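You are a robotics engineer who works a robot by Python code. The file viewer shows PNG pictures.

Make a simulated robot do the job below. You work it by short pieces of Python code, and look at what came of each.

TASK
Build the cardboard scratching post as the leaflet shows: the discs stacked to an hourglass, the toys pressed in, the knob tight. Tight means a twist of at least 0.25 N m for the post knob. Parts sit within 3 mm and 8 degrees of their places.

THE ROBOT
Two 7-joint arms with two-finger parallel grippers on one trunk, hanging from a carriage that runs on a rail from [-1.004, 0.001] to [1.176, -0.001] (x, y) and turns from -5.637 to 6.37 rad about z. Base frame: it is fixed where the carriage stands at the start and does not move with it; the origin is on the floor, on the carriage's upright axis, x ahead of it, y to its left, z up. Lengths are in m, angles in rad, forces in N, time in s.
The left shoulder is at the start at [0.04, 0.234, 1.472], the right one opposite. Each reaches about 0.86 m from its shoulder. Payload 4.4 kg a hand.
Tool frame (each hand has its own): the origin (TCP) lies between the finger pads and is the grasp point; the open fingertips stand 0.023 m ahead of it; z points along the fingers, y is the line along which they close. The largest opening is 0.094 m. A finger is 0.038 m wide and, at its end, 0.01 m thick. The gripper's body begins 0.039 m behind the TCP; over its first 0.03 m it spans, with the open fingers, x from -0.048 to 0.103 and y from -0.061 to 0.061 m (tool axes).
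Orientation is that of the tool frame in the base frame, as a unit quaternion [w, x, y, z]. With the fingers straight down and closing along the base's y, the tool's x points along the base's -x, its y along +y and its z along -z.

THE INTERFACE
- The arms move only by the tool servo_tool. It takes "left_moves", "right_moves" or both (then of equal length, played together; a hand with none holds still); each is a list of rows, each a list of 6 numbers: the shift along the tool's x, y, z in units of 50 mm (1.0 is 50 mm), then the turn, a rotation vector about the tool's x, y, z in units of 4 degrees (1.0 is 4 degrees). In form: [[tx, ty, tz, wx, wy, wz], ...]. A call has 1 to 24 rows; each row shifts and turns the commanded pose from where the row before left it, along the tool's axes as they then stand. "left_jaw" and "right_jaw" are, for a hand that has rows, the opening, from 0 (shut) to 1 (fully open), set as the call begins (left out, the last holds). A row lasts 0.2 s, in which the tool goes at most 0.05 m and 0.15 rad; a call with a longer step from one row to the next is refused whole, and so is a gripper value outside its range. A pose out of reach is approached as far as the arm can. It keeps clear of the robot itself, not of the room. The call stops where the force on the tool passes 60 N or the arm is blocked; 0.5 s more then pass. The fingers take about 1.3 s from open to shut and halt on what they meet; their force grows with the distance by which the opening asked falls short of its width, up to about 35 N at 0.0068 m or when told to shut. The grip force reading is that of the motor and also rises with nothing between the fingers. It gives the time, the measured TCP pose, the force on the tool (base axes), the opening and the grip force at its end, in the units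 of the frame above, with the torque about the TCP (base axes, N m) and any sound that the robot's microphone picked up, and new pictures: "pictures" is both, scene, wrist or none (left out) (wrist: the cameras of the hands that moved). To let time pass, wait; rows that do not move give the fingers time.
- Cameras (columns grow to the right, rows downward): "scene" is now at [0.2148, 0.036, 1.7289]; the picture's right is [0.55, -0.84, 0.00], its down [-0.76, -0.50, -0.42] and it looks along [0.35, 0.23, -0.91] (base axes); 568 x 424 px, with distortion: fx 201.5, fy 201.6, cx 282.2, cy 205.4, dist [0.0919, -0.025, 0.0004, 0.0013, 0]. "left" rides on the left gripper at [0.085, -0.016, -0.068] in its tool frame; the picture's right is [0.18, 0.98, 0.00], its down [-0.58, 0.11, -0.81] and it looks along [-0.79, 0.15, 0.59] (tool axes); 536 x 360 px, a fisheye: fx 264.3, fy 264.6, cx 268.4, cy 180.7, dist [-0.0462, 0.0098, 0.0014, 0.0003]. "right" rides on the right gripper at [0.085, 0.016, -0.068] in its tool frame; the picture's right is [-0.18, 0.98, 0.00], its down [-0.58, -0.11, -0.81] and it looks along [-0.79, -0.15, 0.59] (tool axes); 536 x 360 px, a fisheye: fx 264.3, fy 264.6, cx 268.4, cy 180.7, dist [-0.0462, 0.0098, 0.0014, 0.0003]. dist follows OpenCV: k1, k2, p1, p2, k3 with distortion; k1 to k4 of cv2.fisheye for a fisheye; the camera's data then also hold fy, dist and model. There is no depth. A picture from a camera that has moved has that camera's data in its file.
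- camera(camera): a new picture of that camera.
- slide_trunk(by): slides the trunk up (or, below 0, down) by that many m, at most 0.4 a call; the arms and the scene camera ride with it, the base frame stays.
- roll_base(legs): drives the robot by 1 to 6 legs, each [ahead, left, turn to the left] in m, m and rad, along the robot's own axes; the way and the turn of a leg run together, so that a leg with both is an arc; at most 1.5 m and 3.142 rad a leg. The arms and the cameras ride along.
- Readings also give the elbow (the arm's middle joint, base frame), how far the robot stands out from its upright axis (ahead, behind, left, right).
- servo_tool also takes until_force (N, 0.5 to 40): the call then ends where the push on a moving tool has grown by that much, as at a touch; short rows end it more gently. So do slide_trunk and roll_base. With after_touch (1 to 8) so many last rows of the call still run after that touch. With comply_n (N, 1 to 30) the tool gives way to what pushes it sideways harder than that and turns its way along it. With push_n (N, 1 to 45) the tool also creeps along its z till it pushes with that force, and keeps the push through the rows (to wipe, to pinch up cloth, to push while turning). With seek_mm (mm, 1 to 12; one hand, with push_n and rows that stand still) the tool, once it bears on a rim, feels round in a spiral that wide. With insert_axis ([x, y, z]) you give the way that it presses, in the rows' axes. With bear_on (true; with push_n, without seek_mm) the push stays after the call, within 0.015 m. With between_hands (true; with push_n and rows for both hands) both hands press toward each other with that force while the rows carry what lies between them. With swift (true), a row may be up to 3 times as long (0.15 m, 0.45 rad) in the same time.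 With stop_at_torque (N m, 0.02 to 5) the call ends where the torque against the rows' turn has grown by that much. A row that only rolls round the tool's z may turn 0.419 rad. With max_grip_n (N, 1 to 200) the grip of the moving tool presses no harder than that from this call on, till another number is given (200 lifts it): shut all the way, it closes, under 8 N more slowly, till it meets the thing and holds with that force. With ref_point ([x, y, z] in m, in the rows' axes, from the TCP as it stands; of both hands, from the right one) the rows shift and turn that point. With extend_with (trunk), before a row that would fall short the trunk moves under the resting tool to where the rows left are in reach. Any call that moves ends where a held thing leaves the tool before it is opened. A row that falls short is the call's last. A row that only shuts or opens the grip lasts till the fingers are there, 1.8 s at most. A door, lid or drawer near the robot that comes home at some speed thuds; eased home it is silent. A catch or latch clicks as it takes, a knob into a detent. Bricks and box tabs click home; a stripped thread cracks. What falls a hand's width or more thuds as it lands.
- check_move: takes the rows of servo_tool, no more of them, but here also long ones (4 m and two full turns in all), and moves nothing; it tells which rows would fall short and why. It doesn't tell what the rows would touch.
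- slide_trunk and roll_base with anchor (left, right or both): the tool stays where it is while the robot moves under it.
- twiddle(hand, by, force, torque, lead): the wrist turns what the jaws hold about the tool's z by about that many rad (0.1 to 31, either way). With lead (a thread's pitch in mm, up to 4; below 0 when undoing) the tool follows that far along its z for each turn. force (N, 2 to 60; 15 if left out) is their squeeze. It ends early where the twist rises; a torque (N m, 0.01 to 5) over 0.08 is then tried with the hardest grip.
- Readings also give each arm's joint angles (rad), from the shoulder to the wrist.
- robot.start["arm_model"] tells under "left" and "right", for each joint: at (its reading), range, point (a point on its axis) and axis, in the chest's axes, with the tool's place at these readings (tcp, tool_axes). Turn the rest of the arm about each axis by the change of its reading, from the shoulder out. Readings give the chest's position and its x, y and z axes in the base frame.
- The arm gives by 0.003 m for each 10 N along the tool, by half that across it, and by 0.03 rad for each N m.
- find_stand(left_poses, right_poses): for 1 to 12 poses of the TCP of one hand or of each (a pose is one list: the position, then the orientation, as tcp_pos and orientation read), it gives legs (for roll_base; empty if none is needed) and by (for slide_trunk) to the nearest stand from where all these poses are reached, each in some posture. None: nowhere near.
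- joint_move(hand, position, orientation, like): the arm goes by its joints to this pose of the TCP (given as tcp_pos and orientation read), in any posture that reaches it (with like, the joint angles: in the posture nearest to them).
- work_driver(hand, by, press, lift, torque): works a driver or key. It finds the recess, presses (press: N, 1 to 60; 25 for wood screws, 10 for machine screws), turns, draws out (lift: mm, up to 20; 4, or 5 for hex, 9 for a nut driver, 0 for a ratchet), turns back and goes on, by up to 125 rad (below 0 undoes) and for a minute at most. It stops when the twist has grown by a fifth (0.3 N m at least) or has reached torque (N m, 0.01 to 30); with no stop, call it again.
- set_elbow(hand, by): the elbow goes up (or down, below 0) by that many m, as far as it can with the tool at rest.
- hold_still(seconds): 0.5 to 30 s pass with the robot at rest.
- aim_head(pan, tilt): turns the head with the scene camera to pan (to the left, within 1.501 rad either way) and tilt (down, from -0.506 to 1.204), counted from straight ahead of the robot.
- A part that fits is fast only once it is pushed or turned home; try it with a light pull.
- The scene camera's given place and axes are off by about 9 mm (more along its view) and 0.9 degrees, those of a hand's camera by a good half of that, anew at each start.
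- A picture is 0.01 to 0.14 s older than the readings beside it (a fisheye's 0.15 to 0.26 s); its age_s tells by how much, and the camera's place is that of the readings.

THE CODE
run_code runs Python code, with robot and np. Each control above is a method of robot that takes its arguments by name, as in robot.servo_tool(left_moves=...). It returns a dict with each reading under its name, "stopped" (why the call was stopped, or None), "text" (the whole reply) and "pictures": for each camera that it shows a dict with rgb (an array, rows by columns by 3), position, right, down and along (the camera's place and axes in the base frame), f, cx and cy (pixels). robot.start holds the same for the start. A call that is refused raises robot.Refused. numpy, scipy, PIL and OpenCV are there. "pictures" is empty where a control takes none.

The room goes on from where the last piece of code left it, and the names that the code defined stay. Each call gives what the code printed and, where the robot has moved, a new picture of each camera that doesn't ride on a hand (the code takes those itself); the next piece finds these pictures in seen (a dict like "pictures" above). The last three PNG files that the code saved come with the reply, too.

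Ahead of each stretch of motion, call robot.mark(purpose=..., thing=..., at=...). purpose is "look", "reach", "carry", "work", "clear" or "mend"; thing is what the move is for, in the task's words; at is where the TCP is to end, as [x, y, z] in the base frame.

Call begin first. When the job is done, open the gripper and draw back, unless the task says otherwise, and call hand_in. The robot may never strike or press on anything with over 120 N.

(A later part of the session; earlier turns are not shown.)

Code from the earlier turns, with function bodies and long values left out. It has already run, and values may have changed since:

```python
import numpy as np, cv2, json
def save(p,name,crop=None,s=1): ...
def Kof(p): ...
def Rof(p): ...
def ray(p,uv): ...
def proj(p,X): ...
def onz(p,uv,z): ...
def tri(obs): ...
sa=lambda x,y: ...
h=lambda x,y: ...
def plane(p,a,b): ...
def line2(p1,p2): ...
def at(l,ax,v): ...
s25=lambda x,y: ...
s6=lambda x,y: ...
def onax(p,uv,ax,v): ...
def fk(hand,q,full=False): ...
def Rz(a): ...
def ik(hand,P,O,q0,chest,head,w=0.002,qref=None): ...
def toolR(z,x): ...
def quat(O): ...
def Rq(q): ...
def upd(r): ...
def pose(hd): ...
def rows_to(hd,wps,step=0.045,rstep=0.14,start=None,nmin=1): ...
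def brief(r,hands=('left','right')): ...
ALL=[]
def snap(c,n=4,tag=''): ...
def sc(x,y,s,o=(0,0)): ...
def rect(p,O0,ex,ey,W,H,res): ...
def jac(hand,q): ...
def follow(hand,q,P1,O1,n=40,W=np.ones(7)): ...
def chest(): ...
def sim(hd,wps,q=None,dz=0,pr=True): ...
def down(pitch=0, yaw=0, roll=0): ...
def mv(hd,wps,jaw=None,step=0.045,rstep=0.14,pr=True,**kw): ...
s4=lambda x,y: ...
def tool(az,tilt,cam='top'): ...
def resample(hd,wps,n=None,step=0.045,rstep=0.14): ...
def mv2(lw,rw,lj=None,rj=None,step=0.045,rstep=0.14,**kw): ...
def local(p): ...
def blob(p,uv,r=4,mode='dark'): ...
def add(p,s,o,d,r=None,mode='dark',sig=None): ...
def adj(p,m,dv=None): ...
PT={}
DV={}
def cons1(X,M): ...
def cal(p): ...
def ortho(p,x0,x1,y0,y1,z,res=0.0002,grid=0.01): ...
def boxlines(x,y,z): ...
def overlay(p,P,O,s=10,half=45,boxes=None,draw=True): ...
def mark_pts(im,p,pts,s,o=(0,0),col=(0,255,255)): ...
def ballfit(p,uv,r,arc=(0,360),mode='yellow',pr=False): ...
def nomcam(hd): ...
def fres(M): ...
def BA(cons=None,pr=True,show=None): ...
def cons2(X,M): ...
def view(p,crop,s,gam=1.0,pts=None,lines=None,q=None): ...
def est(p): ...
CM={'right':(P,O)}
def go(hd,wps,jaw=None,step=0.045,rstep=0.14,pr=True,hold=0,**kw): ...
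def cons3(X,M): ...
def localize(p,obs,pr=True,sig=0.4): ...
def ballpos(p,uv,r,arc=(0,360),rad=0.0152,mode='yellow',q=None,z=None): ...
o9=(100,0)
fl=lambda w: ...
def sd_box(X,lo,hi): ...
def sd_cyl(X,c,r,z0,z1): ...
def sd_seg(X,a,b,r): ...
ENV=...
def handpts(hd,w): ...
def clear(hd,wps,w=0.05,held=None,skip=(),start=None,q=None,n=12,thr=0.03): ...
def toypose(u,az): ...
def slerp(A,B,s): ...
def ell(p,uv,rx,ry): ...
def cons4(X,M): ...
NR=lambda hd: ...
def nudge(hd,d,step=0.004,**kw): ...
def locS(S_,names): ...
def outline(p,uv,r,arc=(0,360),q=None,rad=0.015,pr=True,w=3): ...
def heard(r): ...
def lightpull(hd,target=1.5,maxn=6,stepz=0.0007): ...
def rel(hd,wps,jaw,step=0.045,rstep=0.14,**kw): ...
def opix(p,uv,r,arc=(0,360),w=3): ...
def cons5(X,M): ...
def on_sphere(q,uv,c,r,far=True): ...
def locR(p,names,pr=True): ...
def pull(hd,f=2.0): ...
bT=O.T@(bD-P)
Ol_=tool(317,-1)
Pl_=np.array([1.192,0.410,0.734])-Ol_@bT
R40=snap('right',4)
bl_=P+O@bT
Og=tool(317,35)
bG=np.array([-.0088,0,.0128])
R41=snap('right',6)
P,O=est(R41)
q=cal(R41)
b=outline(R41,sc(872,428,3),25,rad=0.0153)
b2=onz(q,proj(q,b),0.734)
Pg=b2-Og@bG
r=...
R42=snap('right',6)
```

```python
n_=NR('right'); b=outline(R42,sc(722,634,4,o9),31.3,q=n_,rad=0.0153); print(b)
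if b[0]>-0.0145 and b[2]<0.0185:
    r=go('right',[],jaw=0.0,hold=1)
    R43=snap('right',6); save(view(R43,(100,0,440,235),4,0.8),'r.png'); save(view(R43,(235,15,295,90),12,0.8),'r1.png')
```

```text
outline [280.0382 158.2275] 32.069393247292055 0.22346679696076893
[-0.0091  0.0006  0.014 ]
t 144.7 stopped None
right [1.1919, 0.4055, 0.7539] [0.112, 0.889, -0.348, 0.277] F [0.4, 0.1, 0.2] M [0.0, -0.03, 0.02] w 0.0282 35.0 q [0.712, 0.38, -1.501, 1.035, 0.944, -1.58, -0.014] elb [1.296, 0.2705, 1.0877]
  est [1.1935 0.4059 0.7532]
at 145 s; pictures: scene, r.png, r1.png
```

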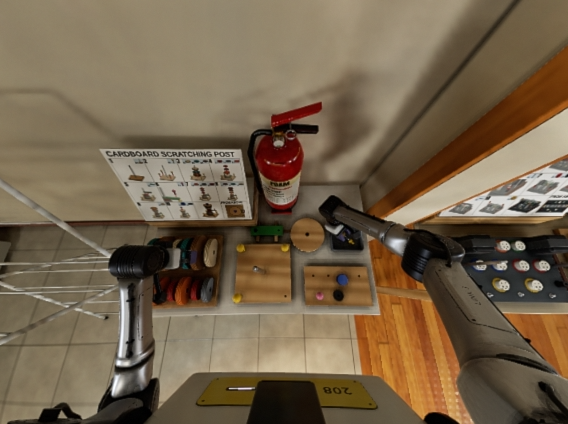

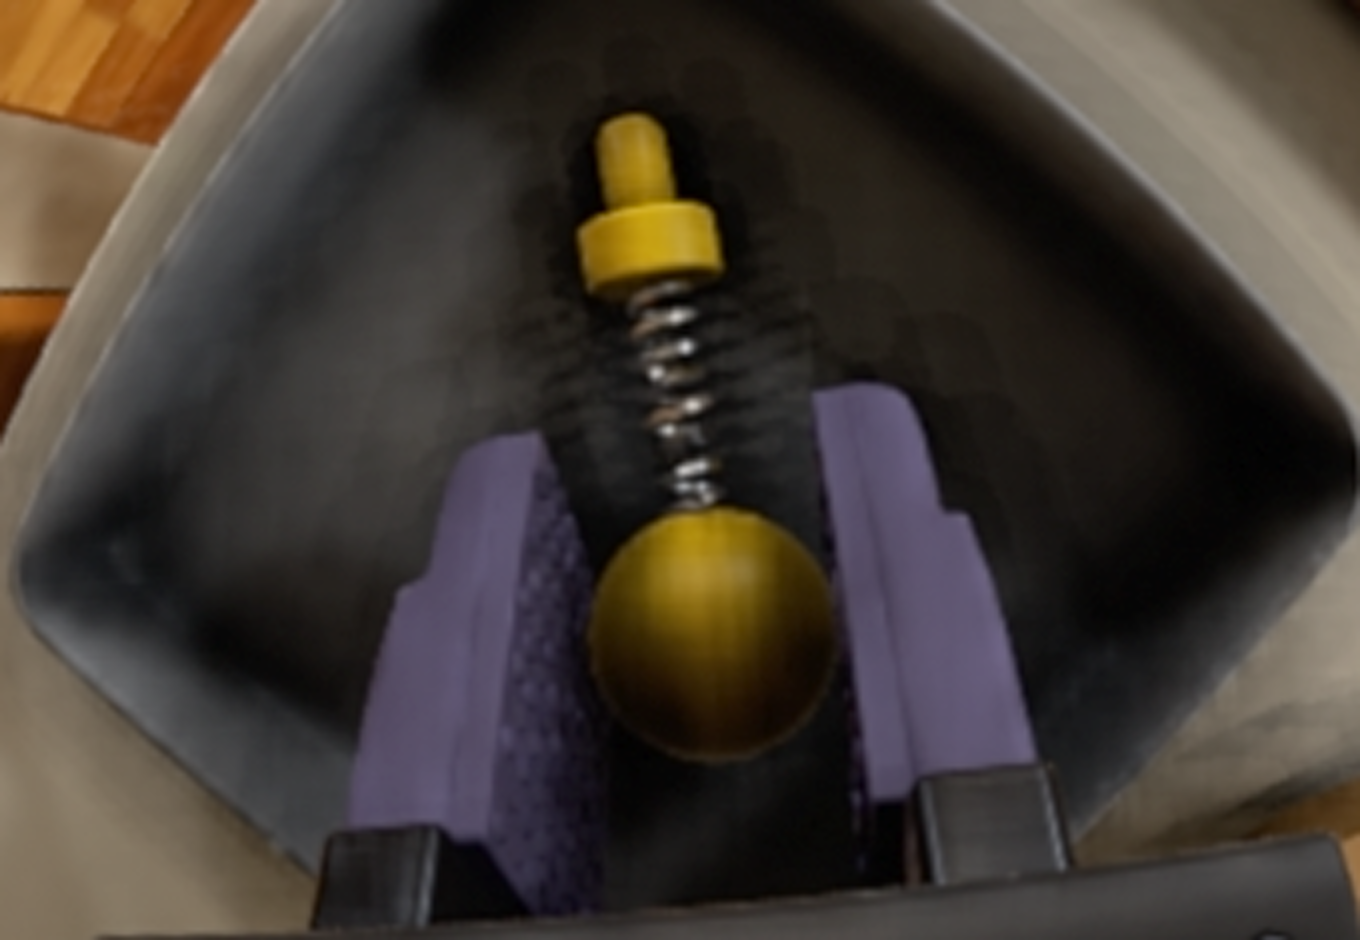

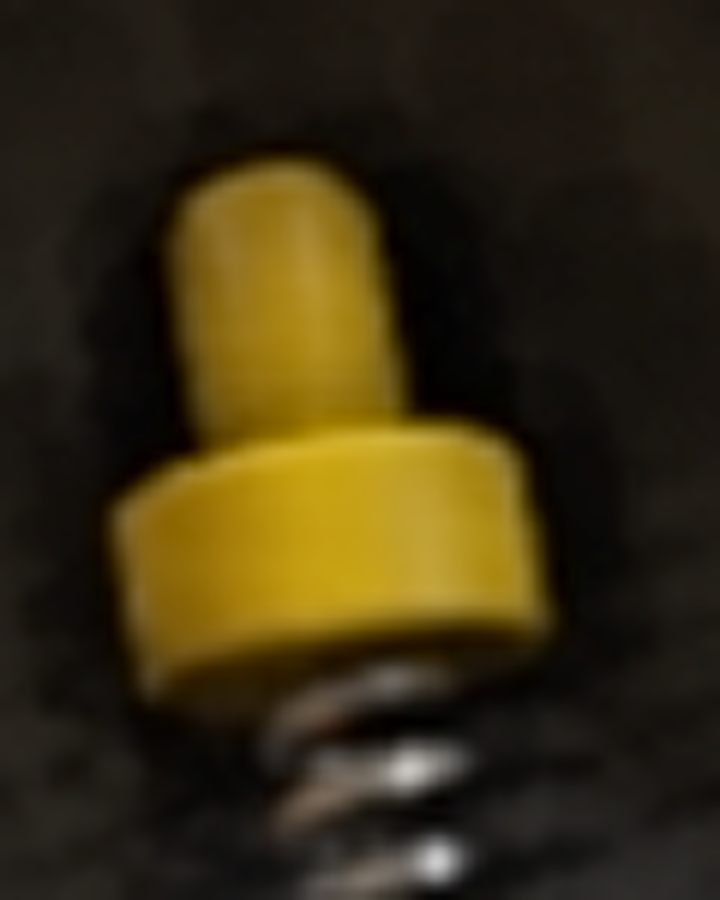

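```python
P,O=pose('right'); up=O.T@np.array([0,0,1.])
b=outline(R43,sc(714,634,4,o9),31.3,q=n_,rad=0.0153); print(b)
d=ray(n_,sc(272,183,12,(235,15))); tipD=n_['position']+d*((b@up-0.0104-n_['position']@up)/(d@up)); uD=tipD-b; print(tipD,np.linalg.norm(uD)); uD/=np.linalg.norm(uD); print(uD)
CM['right']=(P,O); held=[[*(tipD-uD*.004),.004],[*b,.015]]
ENV['tray']=lambda X:sd_box(X,(1.145,.328,.717),(1.278,.462,.749))
Oi=toypose(uD,100); Pi=PT['FR']+[0,0,0.012]-Oi@tipD
wps=[(P+[0,0,0.055],O,0.028),([1.12,0.27,0.88],slerp(O,Oi,0.5)),([1.0,0.17,0.87],slerp(O,Oi,0.92)),(Pi+[0,0,0.02],Oi),(Pi,Oi,0.02)]
clear('right',wps+[(Pi-[0,0,0.026],Oi)],0.028,held); print(len(rows_to('right',wps,0.045,0.14,start=CM['right'])))
```

```text
outline [278.1386 158.32  ] 32.19712687615582 0.3519714253366689
[-0.0087 -0.0002  0.0136]
[ 0.039  -0.0016  0.0593] 0.06601718752233793
[ 0.7214 -0.0212  0.6922]
0 q [ 0.76  0.48 -1.48  1.27  0.98 -1.71  0.07] margin 0.30 dq 0.02 {'table': '0.010 held @0.08', 'round': '0.029 body @0.08', 'tray': '-0.022 held @0.08'}
1 q [ 0.47  0.78 -1.43  2.17  0.42 -1.49  0.89] margin 0.32 dq 0.10 {}
2 q [ 0.1   0.53 -1.6   2.13 -0.6  -1.48  1.4 ] margin 0.29 dq 0.09 {}
3 q [ 0.04  0.39 -1.64  1.92 -0.8  -1.46  1.54] margin 0.40 dq 0.02 {}
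4 q [ 0.04  0.38 -1.64  1.86 -0.8  -1.42  1.58] margin 0.55 dq 0.01 {'plate': '0.012 held @1.00'}
5 q [ 0.04  0.36 -1.64  1.76 -0.81 -1.36  1.64] margin 0.60 dq 0.01 {'plate': '-0.014 held @1.00', 'table': '0.010 held @1.00'}
16
at 145 s; pictures: none, as the robot has not moved
```

```python
robot.mark(purpose='carry',thing='yellow spring toy',at=[float(v) for v in Pi-[0,0,0.026]])
r=go('right',wps,step=0.04,rstep=0.12); print(heard(r))
R44=snap('right',6); S44=snap('scene',6); PT['TBR']=PT['BR']+[0,0,0.0527]; PT['TBL']=PT['BL']+[0,0,0.0527]; PT['TFL']=PT['FL']+[0,0,0.0527]
save(view(R44,(0,0,536,260),3,0.8,pts={k:PT[k] for k in('FR','pFR','bFL','TBL','TBR','TFL','PK','H1')}),'r.png'); save(view(R44,(225,0,325,95),10,0.9),'r1.png')
```

```text
t 148.8 stopped None
right [0.9473, 0.147, 0.8194] [-0.249, 0.695, -0.602, -0.304] F [0.1, -0.5, 0.2] M [0.0, 0.01, 0.02] w 0.0282 35.5 q [0.035, 0.368, -1.635, 1.841, -0.803, -1.415, 1.585] elb [1.2878, 0.045, 0.9986]
  est [0.9502 0.1451 0.8218]
[]
at 149 s; pictures: scene, r.png, r1.png
```

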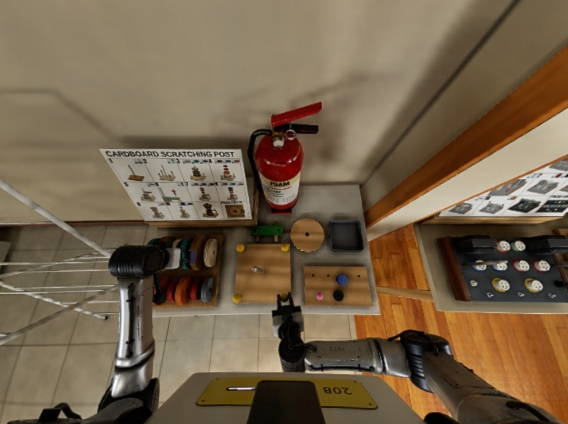

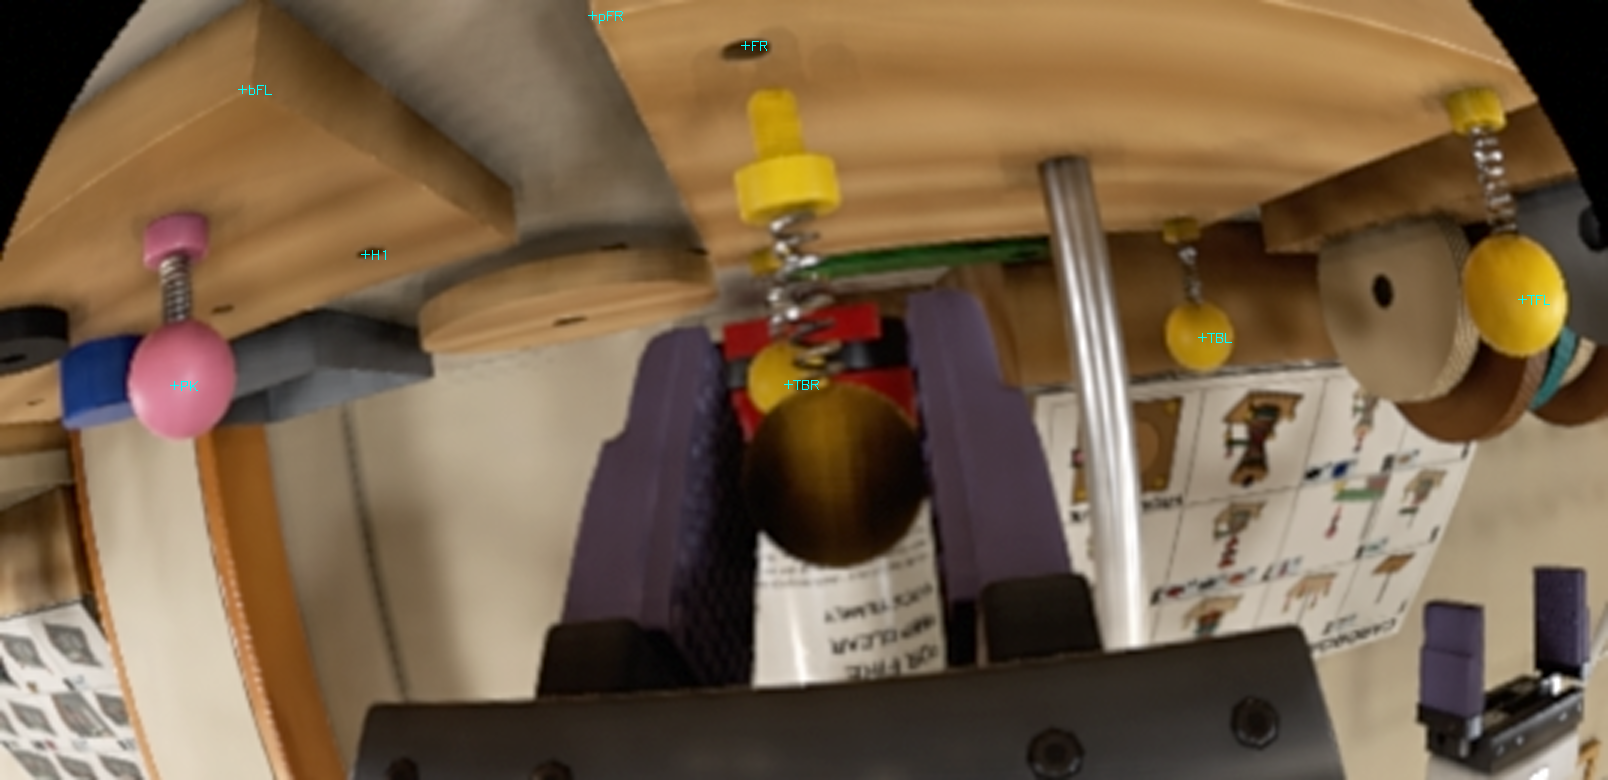

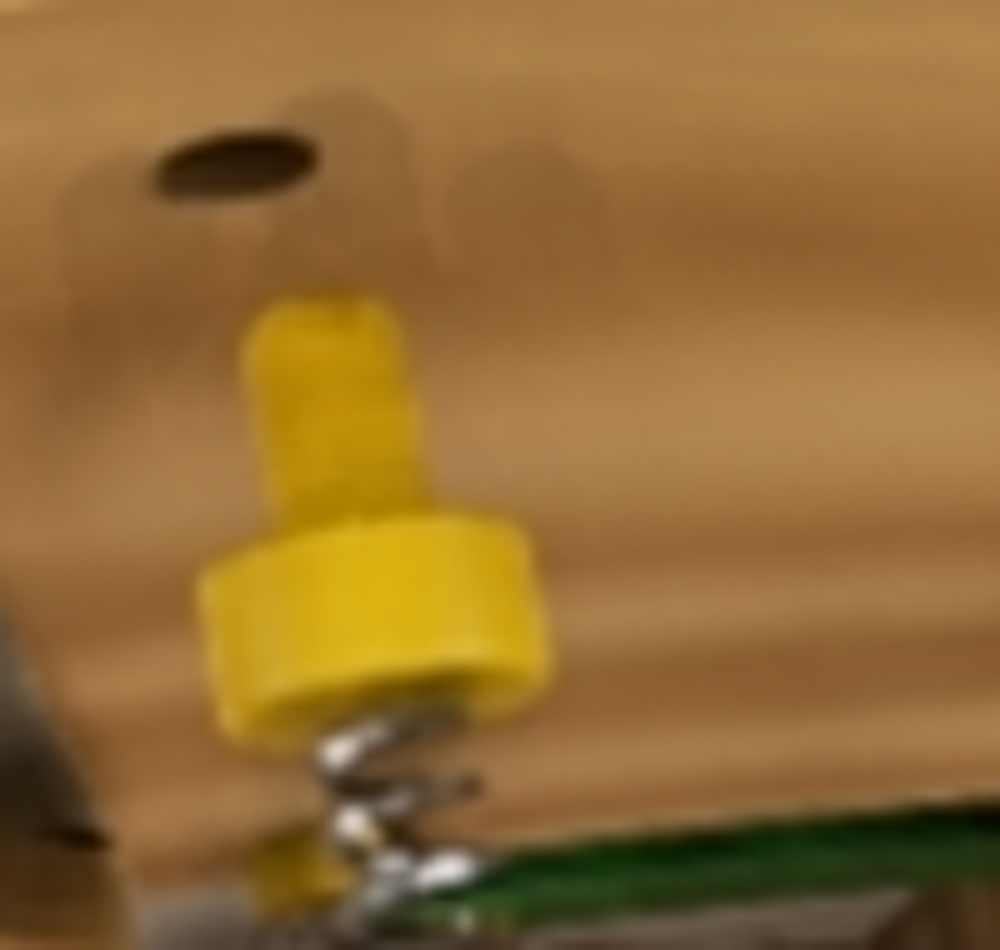

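```python
def locD(p):
    q=cal(p); ob=dict(FR=ell(p,ell(p,proj(q,PT['FR']),13,7),11,5),PK=opix(p,proj(q,PT['PK']),18.5,w=4.5),TBL=opix(p,proj(q,PT['TBL']),11,w=3.5),TFL=opix(p,proj(q,PT['TFL']),18,w=4.5))
    localize(p,ob); return est(p)
localize(R44,dict(FR=ell(R44,sc(236,167,10,(225,0)),11,5),bFL=sc(255,86,3),H1=sc(372,253,3),PK=opix(R44,sc(182,378,3),18.5),TBL=opix(R44,sc(1199,336,3),11),TFL=opix(R44,sc(1515,295,3),18),RH=sc(568,321,3)))
P,O=est(R44); d=np.linalg.norm(tipD-n_['position']); tipD=n_['position']+ray(n_,sc(322,308,10,(225,0)))*d
a1=np.arccos(ray(n_,sc(203,590,10,(225,0)))@ray(n_,sc(537,545,10,(225,0)))); cpos=tipD-uD*0.016; print('collar dia',a1*np.linalg.norm(cpos-n_['position']))
print('tip off',P+O@tipD-PT['FR'],'axis',O@uD)
locS(S44,['H1','H2','H4','RH','G2']); bw=P+O@b; print('ball by scene',onz(cal(S44),opix(S44,proj(cal(S44),bw),4.6,(170,370),w=2),bw[2])-PT['FR'],'hand',bw-PT['FR'])
Pt=PT['FR']-Oi@tipD+[0,0.0005,0]; CM['right']=(P,O)
r=go('right',[(Pt+[0,0,0.0035],Oi,0.002)])
R45=snap('right',6); save(view(R45,(225,0,325,95),10,0.9),'r1.png'); P,O=locD(R45); print('tip off',P+O@tipD-PT['FR'])
```

```text
outline [ 60.0263 125.7668] 19.491867135107142 0.28036634298989804
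outline [399.345  111.4519] 11.79543142778599 0.1557122991500399
outline [504.5146  97.9555] 18.604879911374848 0.19421438144878217
dv [ 0.4 -2.8  1.7 -4.3 -0.3  0.9] res [ 0.3 -0.7 -0.3  0.3 -0.6 -0.1  0.4  0.4  0.1  0.5 -0.3  0.1  0.4 -0.4]
collar dia 0.01631658770131292
tip off [-0.0028 -0.0013  0.0104] axis [ 0.0025 -0.0036 -1.    ]
dv [-0.1 -0.1  0.1 -1.4  0.3  0.5] res [-0.1  0.2 -0.  -0.1  0.1 -0.   0.1  0.  -0.  -0. ]
outline [283.0715 299.6524] 5.660096862989264 0.3150324278338317
ball by scene [-0.0067 -0.0078  0.0762] hand [-0.0032 -0.0012  0.0762]
t 149.7 stopped None
right [0.9495, 0.1485, 0.8144] [-0.25, 0.694, -0.603, -0.303] F [-1.3, -0.7, 0.6] M [-0.03, -0.01, 0.0] w 0.0282 35.2 q [0.035, 0.37, -1.634, 1.822, -0.805, -1.4, 1.597] elb [1.2879, 0.0443, 0.9949]
  est [0.95   0.1455 0.8131]
outline [ 62.8825 135.7542] 19.683370874770112 0.25473841524409724
outline [401.7613 117.1094] 11.957202716788043 0.3102289721756546
outline [507.4431 107.3392] 18.321805841463924 0.1859088704275553
dv [-0.6 -2.9  2.  -1.9 -0.2 -2. ] res [-0.  -1.1  0.3  0.7 -0.1 -0.1 -0.2  0.6]
tip off [-0.001  -0.0009  0.0032]
at 150 s; pictures: scene, r1.png
```

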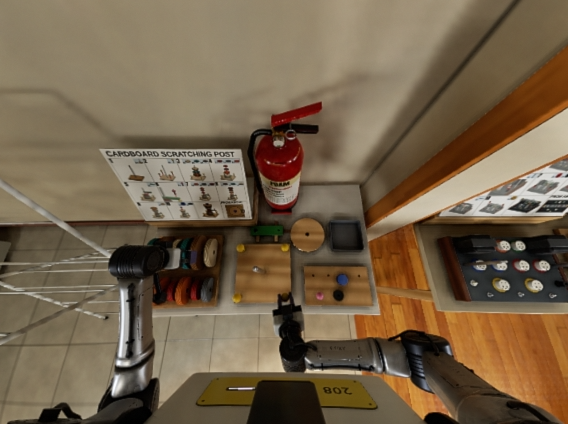

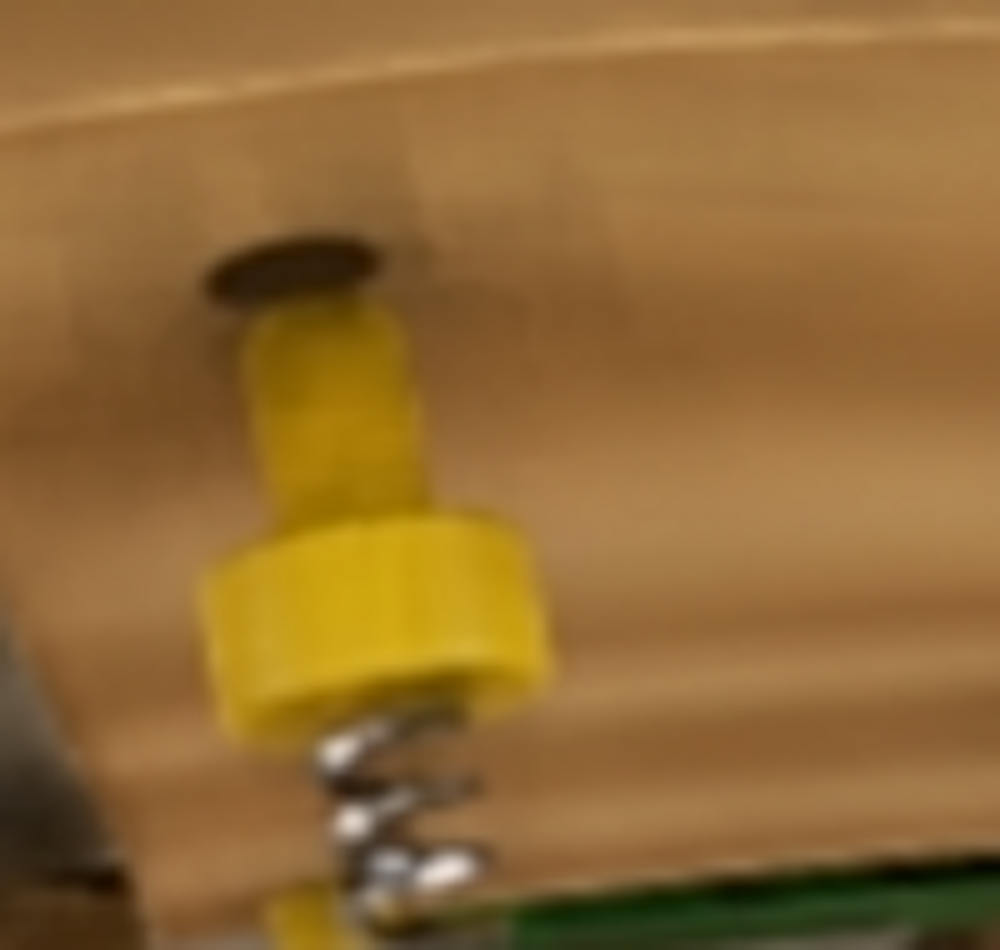

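```python
import inspect
print(P,O,pose('right'),CM.get('right'))
print(PT)
print(list(ENV.keys()))
```

```text
[0.9487 0.1441 0.8127] [[ 0.0894 -0.9889 -0.1187]
 [-0.6871 -0.1475  0.7114]
 [-0.721   0.0179 -0.6927]] (array([0.9495, 0.1485, 0.8144]), array([[ 0.0888, -0.9889, -0.1191],
       [-0.6858, -0.1474,  0.7127],
       [-0.7224,  0.0184, -0.6912]])) (array([0.95  , 0.1455, 0.8131]), array([[ 0.0913, -0.9879, -0.1253],
       [-0.6864, -0.1536,  0.7108],
       [-0.7214,  0.0212, -0.6922]]))
{'A': array([1.0084, 0.2411, 0.7314]), 'B': array([0.9977, 0.2974, 0.7315]), 'BL': array([0.7715, 0.338 , 0.7407]), 'BR': array([0.9484, 0.3375, 0.7405]), 'C': array([1.0887, 0.29  , 0.7314]), 'FL': array([0.7711, 0.1612, 0.7407]), 'FR': array([0.948 , 0.1608, 0.7406]), 'G1': array([0.8198, 0.4185, 0.7393]), 'G2': array([0.9225, 0.4194, 0.7386]), 'H1': array([1.0604, 0.2337, 0.7371]), 'H2': array([1.1208, 0.2337, 0.737 ]), 'H4': array([1.2417, 0.2332, 0.7369]), 'KN': array([1.1714, 0.219 , 0.7509]), 'PK': array([1.0751, 0.1635, 0.7726]), 'RH': array([1.0459, 0.4004, 0.7419]), 'RT': array([0.8544, 0.2503, 0.9559]), 'W': array([1.1504, 0.1635, 0.7464]), 'bBL': array([1.0256, 0.2687, 0.737 ]), 'bFL': array([1.0256, 0.1298, 0.7369]), 'e1': array([0.9805, 0.4906, 0.7501]), 'e2': array([0.8905, 0.4902, 0.751 ]), 'lBL': array([0.3891, 0.4512, 0.8091]), 'lBR': array([0.8171, 0.4511, 0.8095]), 'pBL': array([0.7492, 0.3596, 0.7406]), 'pBR': array([0.97  , 0.3594, 0.7408]), 'pFL': array([0.7489, 0.1405, 0.7406]), 'pFR': array([0.9695, 0.1401, 0.7407]), 'tBR': array([1.3079, 0.6439, 0.7159]), 'tFR': array([1.306 , 0.1016, 0.7159]), 'B0': array([1.0103, 0.2867, 0.7313]), 'TFL': array([0.7711, 0.1612, 0.7934]), 'CH': array([0.677 , 0.3294, 0.7877]), 'GH': array([0.677 , 0.2054, 0.7774]),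 'TBL': array([0.7715, 0.338 , 0.7934]), 'D': array([1.2575, 0.343 , 0.7306]), 'TBR': array([0.9484, 0.3375, 0.7932])}
['table', 'plate', 'board', 'rod', 'round', 'tray', 'pink', 'knob', 'ext', 'jamb', 'wall', 'discsB', 'discsF', 'green', 'leaf', 'rackF', 'rackB', 'toyFL', 'toyBL', 'toyBR']
at 150 s; pictures: none, as the robot has not moved
```

```python
print(tipD,uD,b)
CM['right']=(P.copy(),O.copy())
tgt=P+np.array([0.001,0.0008,-0.019])
robot.mark(purpose='work',thing='yellow spring toy',at=list(map(float,tgt)))
r=go('right',[(P+np.array([0.001,0.0008,-0.0005]),O,0.0008),(tgt,O,0.001)],until_force=7)
print(heard(r), r['text'][:600])
R46=snap('right'); save(view(R46,(100,60,440,300),3,0.8,pts={'FR':PT['FR']}),'a.png')
```

```text
[ 0.0387 -0.0019  0.0592] [ 0.7214 -0.0212  0.6922] [-0.0087 -0.0002  0.0136]
t 154.4 stopped stopped in row 21 (right hand): the force on the tool changed by as much as was asked; the commanded pose now lies on the row's line, as far along as the tool got
right [0.9512, 0.1457, 0.7982] [-0.249, 0.694, -0.6, -0.31] F [0.6, -1.9, -0.4] M [0.02, 0.1, -0.04] w 0.0282 35.2 q [0.042, 0.367, -1.646, 1.77, -0.82, -1.367, 1.648] elb [1.2856, 0.0456, 0.9964]
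  est [0.9504 0.1413 0.7965]
['heard: snap'] clock: 154.4
left_tcp_pos: [0.6032, 0.2899, 0.9485]
left_orientation: [0.047, -0.705, 0.705, 0.051]
left_wrist_force: [0.2, -0.1, 0.3]
left_moment: [0.0, -0.01, -0.03]
left_gripper_width: 0.0942
left_gripper_force: 0.1
left_joint angles: [-0.33, 0.274, 0.216, 2.283, 0.346, -1.84, 0.033]
left_elbow: [0.6033, -0.0443, 1.008]
right_tcp_pos: [0.9512, 0.1457, 0.7982]
right_orientation: [-0.249, 0.694, -0.6, -0.31]
right_wrist_force: [0.6, -1.9, -0.4]
right_moment: [0.02, 0.1, -0.04]
right_gripper_width: 0.0282
right_gripper_force: 35.2
right_joint angles: [0.042, 0.367, -1.646, 1.77, -0.82, -1.367,
at 154 s; pictures: scene, a.png
```

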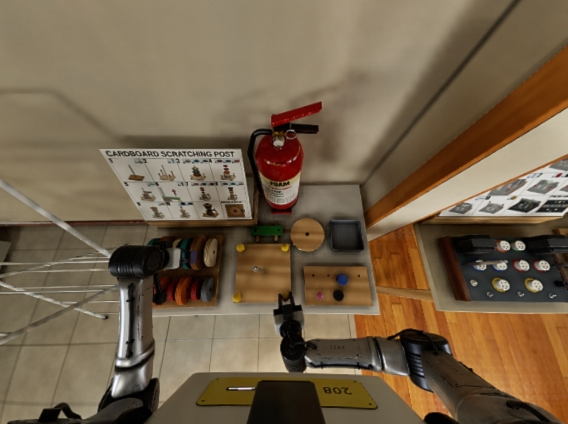

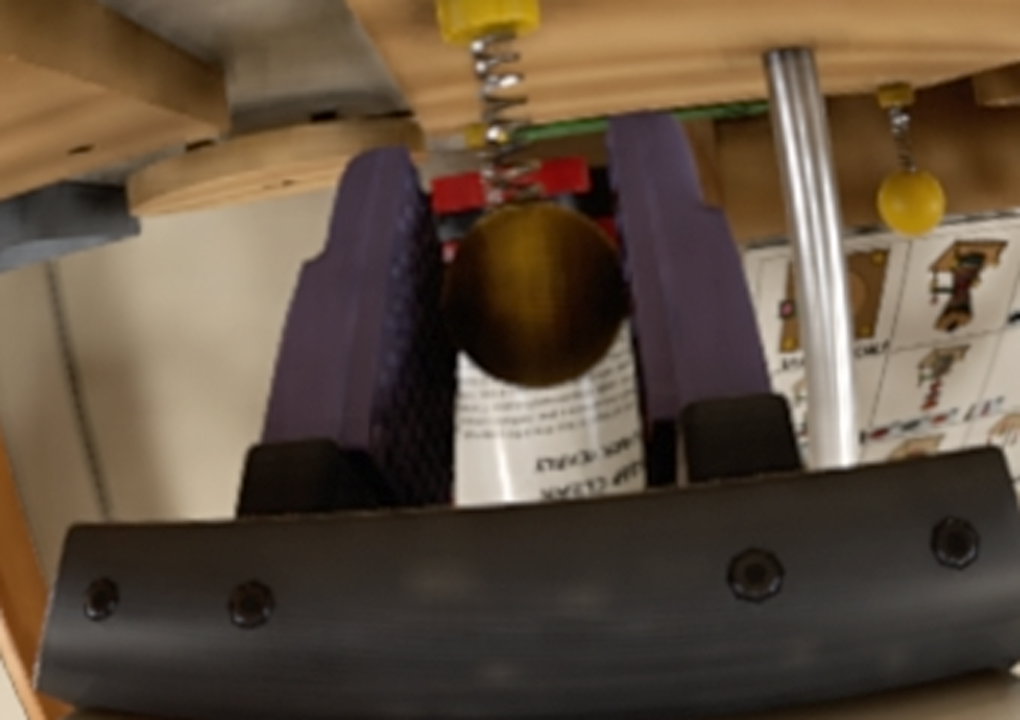

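```python
robot.mark(purpose='work',thing='yellow spring toy',at=list(map(float,CM['right'][0]+[0,0,0.002])))
r=pull('right')
R47=snap('right'); save(np.hstack([view(R46,(200,0,340,140),4,0.8),view(R47,(200,0,340,140),4,0.8)]),'a.png'); save(view(R47,(0,0,536,360),2,0.8),'b.png')
```

```text
t 156.3 stopped stopped in row 7 (right hand): the force on the tool changed by as much as was asked; the commanded pose now lies on the row's line, as far along as the tool got
right [0.9512, 0.1457, 0.7982] [-0.25, 0.694, -0.601, -0.309] F [-0.1, -2.1, -0.7] M [-0.02, 0.07, -0.01] w 0.0282 35.2 q [0.04, 0.367, -1.646, 1.77, -0.819, -1.367, 1.646] elb [1.2856, 0.0456, 0.9964]
  est [0.9504 0.1413 0.7965]
[]
at 156 s; pictures: scene, a.png, b.png
```

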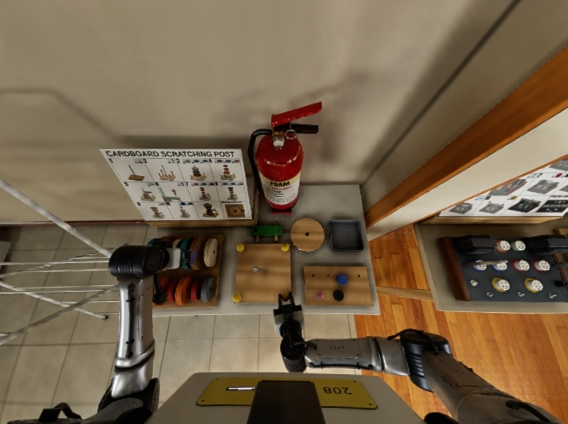

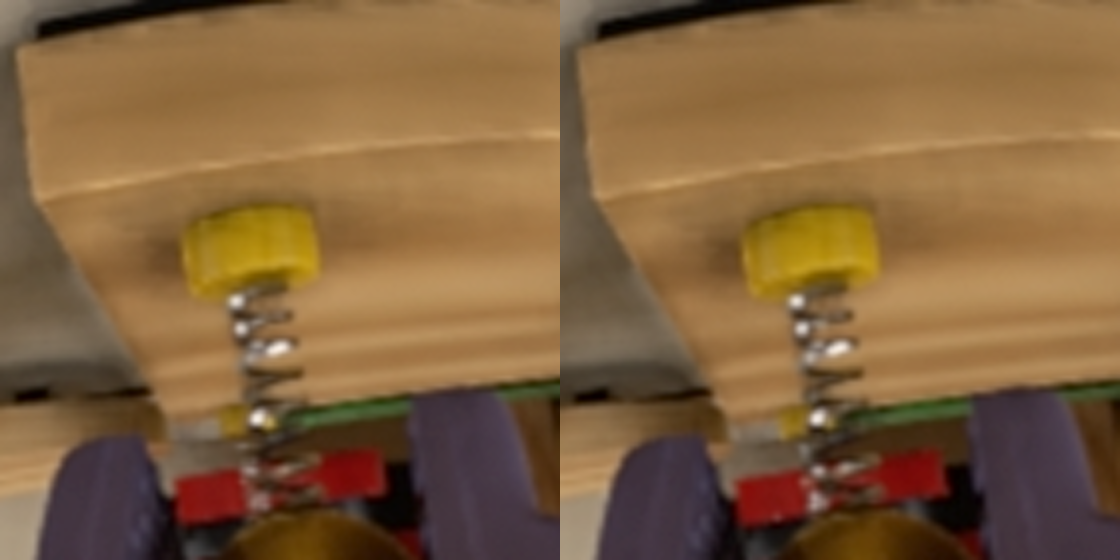

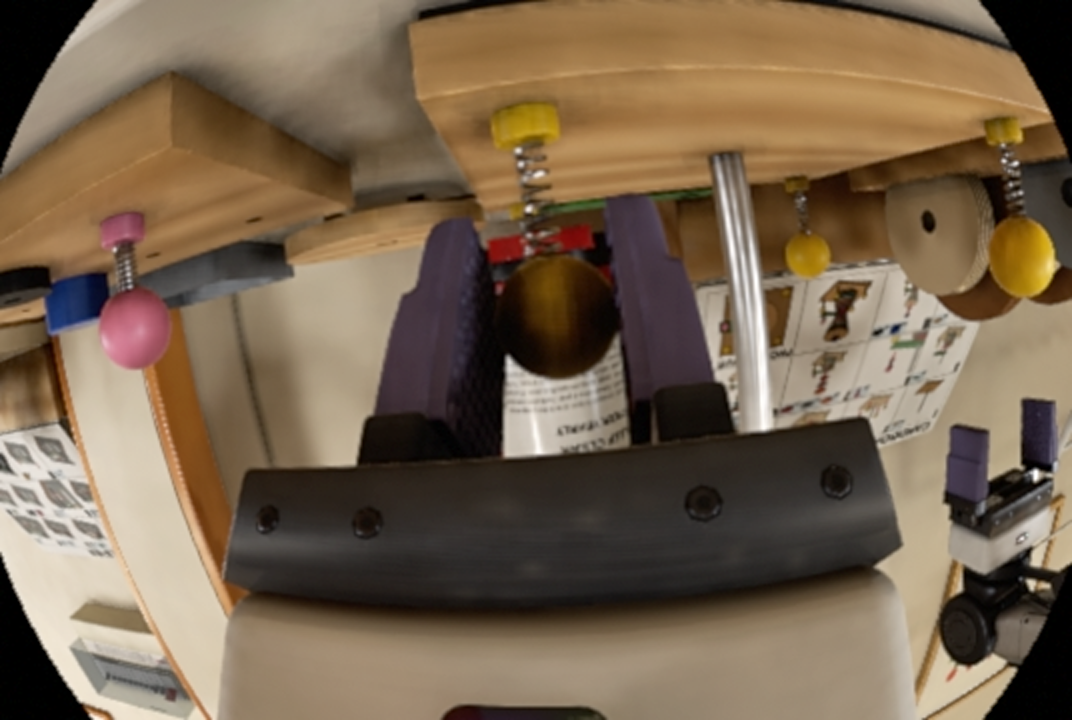

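```python
L7=snap('left',8); S7=snap('scene',8)
save(view(L7,(0,0,536,360),2.5,0.8),'a.png')
save(view(S7,(130,220,330,320),6,0.8),'b.png')
print([(p['id'],p['cam'],np.round(p['position'],3).tolist(),p['id'] in DV) for p in ALL])
```

```text
[(0, 'scene', [0.215, 0.036, 1.73], False), (1, 'left', [0.183, 0.21, 1.134], False), (2, 'scene', [0.757, 0.042, 1.73], False), (3, 'left', [0.72, 0.214, 1.134], False), (4, 'scene', [0.95, 0.22, 1.726], False), (5, 'left', [0.742, 0.185, 1.133], True), (6, 'right', [1.181, 0.212, 1.159], True), (7, 'left', [0.576, 0.333, 1.059], False), (8, 'scene', [0.95, 0.22, 1.726], True), (9, 'right', [1.066, 0.298, 1.125], True), (10, 'left', [0.619, 0.196, 1.123], True), (11, 'scene', [0.95, 0.22, 1.725], False), (12, 'right', [1.066, 0.298, 1.006], True), (13, 'left', [0.618, 0.196, 1.003], True), (14, 'scene', [0.95, 0.22, 1.607], True), (15, 'right', [1.058, 0.305, 0.905], True), (16, 'right', [1.056, 0.308, 0.875], True), (17, 'right', [1.055, 0.308, 0.873], False), (18, 'right', [1.056, 0.308, 0.874], False), (19, 'right', [1.07, 0.32, 0.877], False), (20, 'right', [1.07, 0.32, 0.877], True), (21, 'scene', [0.95, 0.22, 1.607], True), (22, 'right', [1.054, 0.314, 0.877], True), (23, 'right', [1.054, 0.314, 0.877], True), (24, 'right', [1.056, 0.315, 0.876], False), (25, 'right', [1.026, 0.307, 0.884], True), (26, 'right', [1.026, 0.308, 0.858], True), (27, 'right', [0.781, 0.026, 0.791], True), (28, 'scene', [0.95, 0.22, 1.607], True), (29, 'right', [0.777, 0.027, 0.775], True), (30, 'right', [0.78, 0.03, 0.771], True), (31, 'scene', [0.95, 0.22, 1.607], True), (32, 'right', [0.779, 0.032, 0.758], False), (33, 'right', [0.771, 0.074, 0.875], True), (34, 'right', [0.772, 0.091, 0.872], False), (35, 'right', [0.771, 0.09, 0.87], False), (36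, 'right', [0.772, 0.09, 0.875], False), (37, 'right', [0.769, 0.092, 0.872], False), (38, 'right', [0.913, 0.287, 0.858], True), (39, 'right', [0.915, 0.289, 0.813], False), (40, 'right', [0.914, 0.291, 0.812], True), (41, 'right', [0.836, 0.371, 0.922], True), (42, 'scene', [0.95, 0.22, 1.608], False), (43, 'left', [0.619, 0.196, 1.002], True), (44, 'right', [0.84, 0.372, 0.896], True), (45, 'left', [0.618, 0.196, 1.003], True), (46, 'right', [0.838, 0.374, 0.881], False), (47, 'left', [0.618, 0.196, 1.003], False), (48, 'right', [0.991, 0.196, 0.889], True), (49, 'right', [0.976, 0.194, 0.872], True), (50, 'right', [0.987, 0.194, 0.874], True), (51, 'right', [0.993, 0.196, 0.863], False), (52, 'right', [0.993, 0.196, 0.863], True), (53, 'right', [0.99, 0.197, 0.86], True), (54, 'right', [0.99, 0.197, 0.86], True), (55, 'right', [0.955, 0.201, 0.802], True), (56, 'scene', [0.95, 0.22, 1.609], True), (57, 'right', [0.969, 0.204, 0.787], True), (58, 'scene', [0.95, 0.22, 1.609], True), (59, 'right', [0.968, 0.205, 0.783], False), (60, 'right', [0.968, 0.206, 0.773], False), (61, 'right', [0.961, 0.23, 0.833], False), (62, 'scene', [0.95, 0.22, 1.608], True), (63, 'right', [1.298, 0.284, 0.911], True), (64, 'scene', [0.95, 0.22, 1.609], False), (65, 'right', [1.308, 0.276, 0.881], False), (66, 'right', [1.308, 0.275, 0.878], True), (67, 'right', [1.298, 0.284, 0.84], False), (68, 'scene', [0.95, 0.22, 1.608], True), (69, 'right', [1.287, 0.296, 0.814], False), (70, 'scene', [0.95, 0.22, 1.609], False), (71, 'right', [1.204, 0.377, 0.895], True), (72, 'right', [1.204, 0.373, 0.857], False), (73, 'right', [1.203, 0.372, 0.858], False), (74, 'right', [0.947, 0.038, 0.805], True), (75, 'scene', [0.95, 0.22, 1.608], True), (76, 'right', [0.949, 0.038, 0.797], True), (77, 'right',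 [0.95, 0.039, 0.783], False), (78, 'right', [0.95, 0.039, 0.783], False), (79, 'left', [0.621, 0.196, 1.003], False), (80, 'scene', [0.95, 0.22, 1.608], False)]
at 156 s; pictures: a.png, b.png
```

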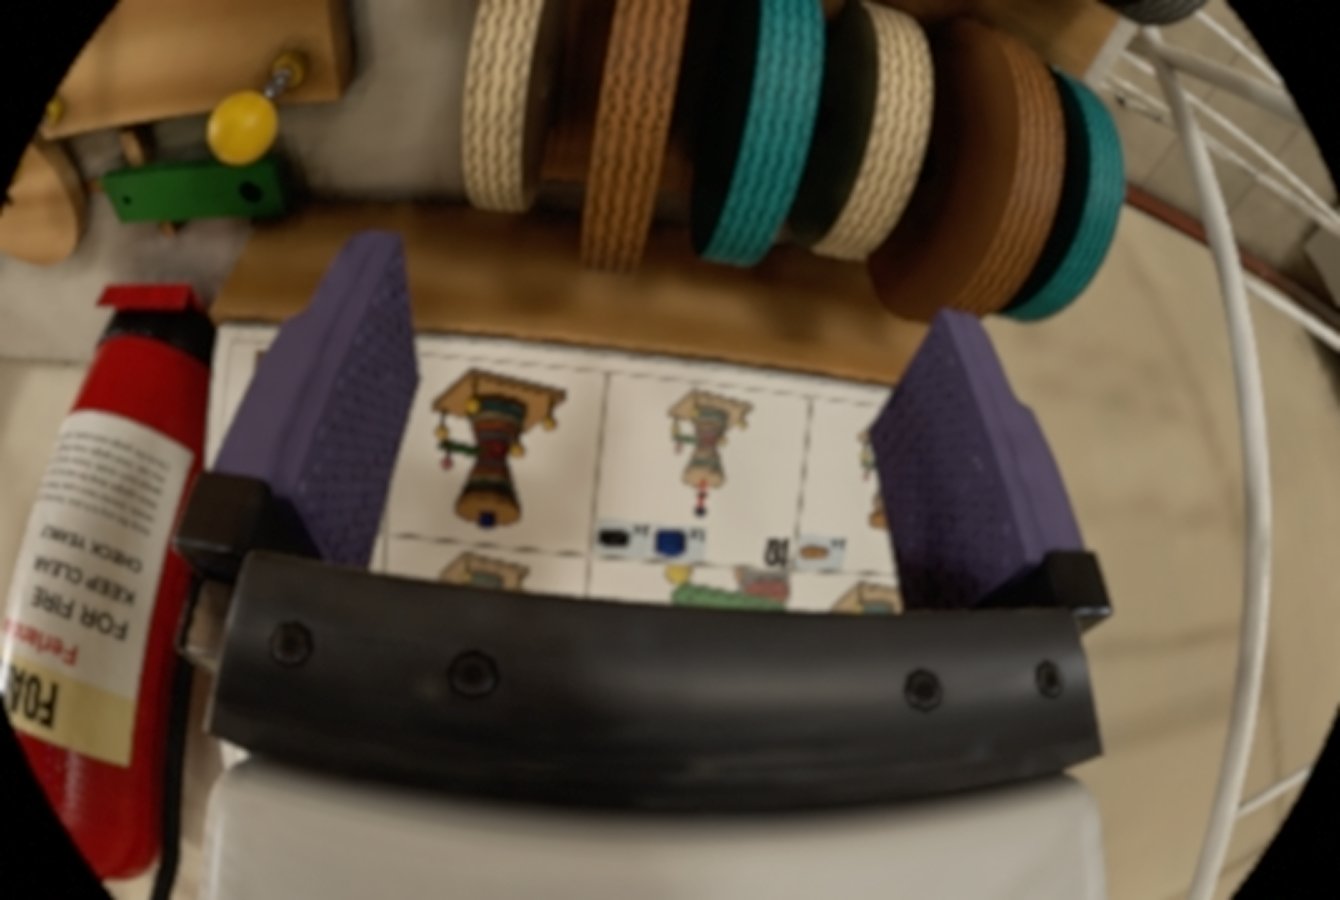

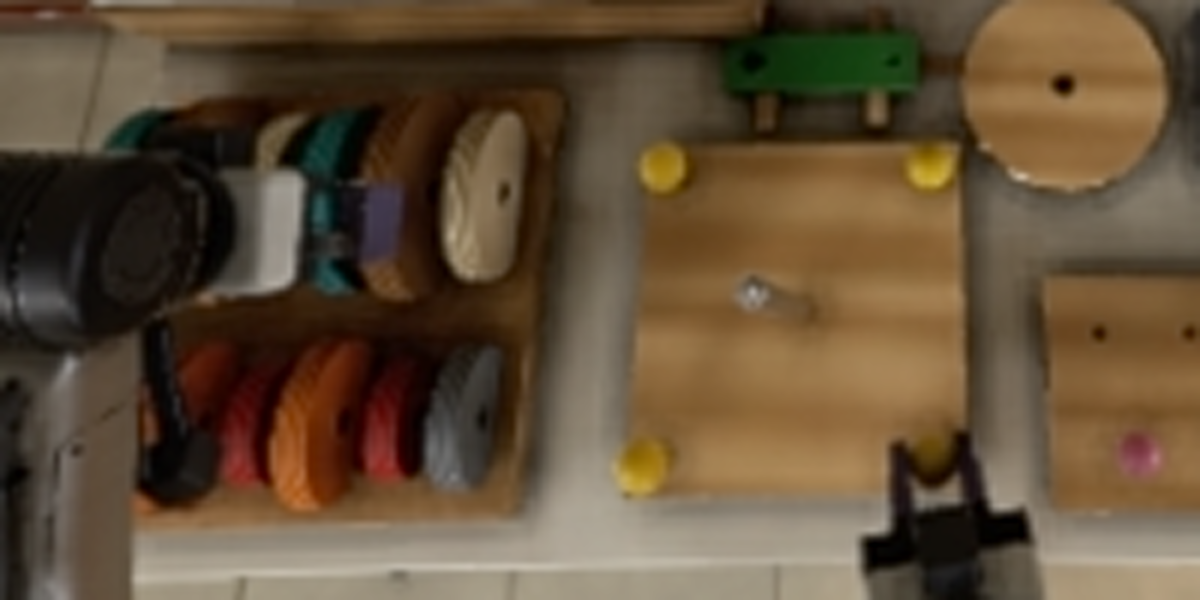

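```python
save(view(ALL[5],(0,0,536,360),2.5,0.8),'a.png')
save(view(ALL[4],(130,220,330,320),6,0.8),'b.png')
save(view(ALL[10],(0,0,536,360),2.5,0.8),'c.png')
```

```text
at 156 s; pictures: a.png, b.png, c.png
```

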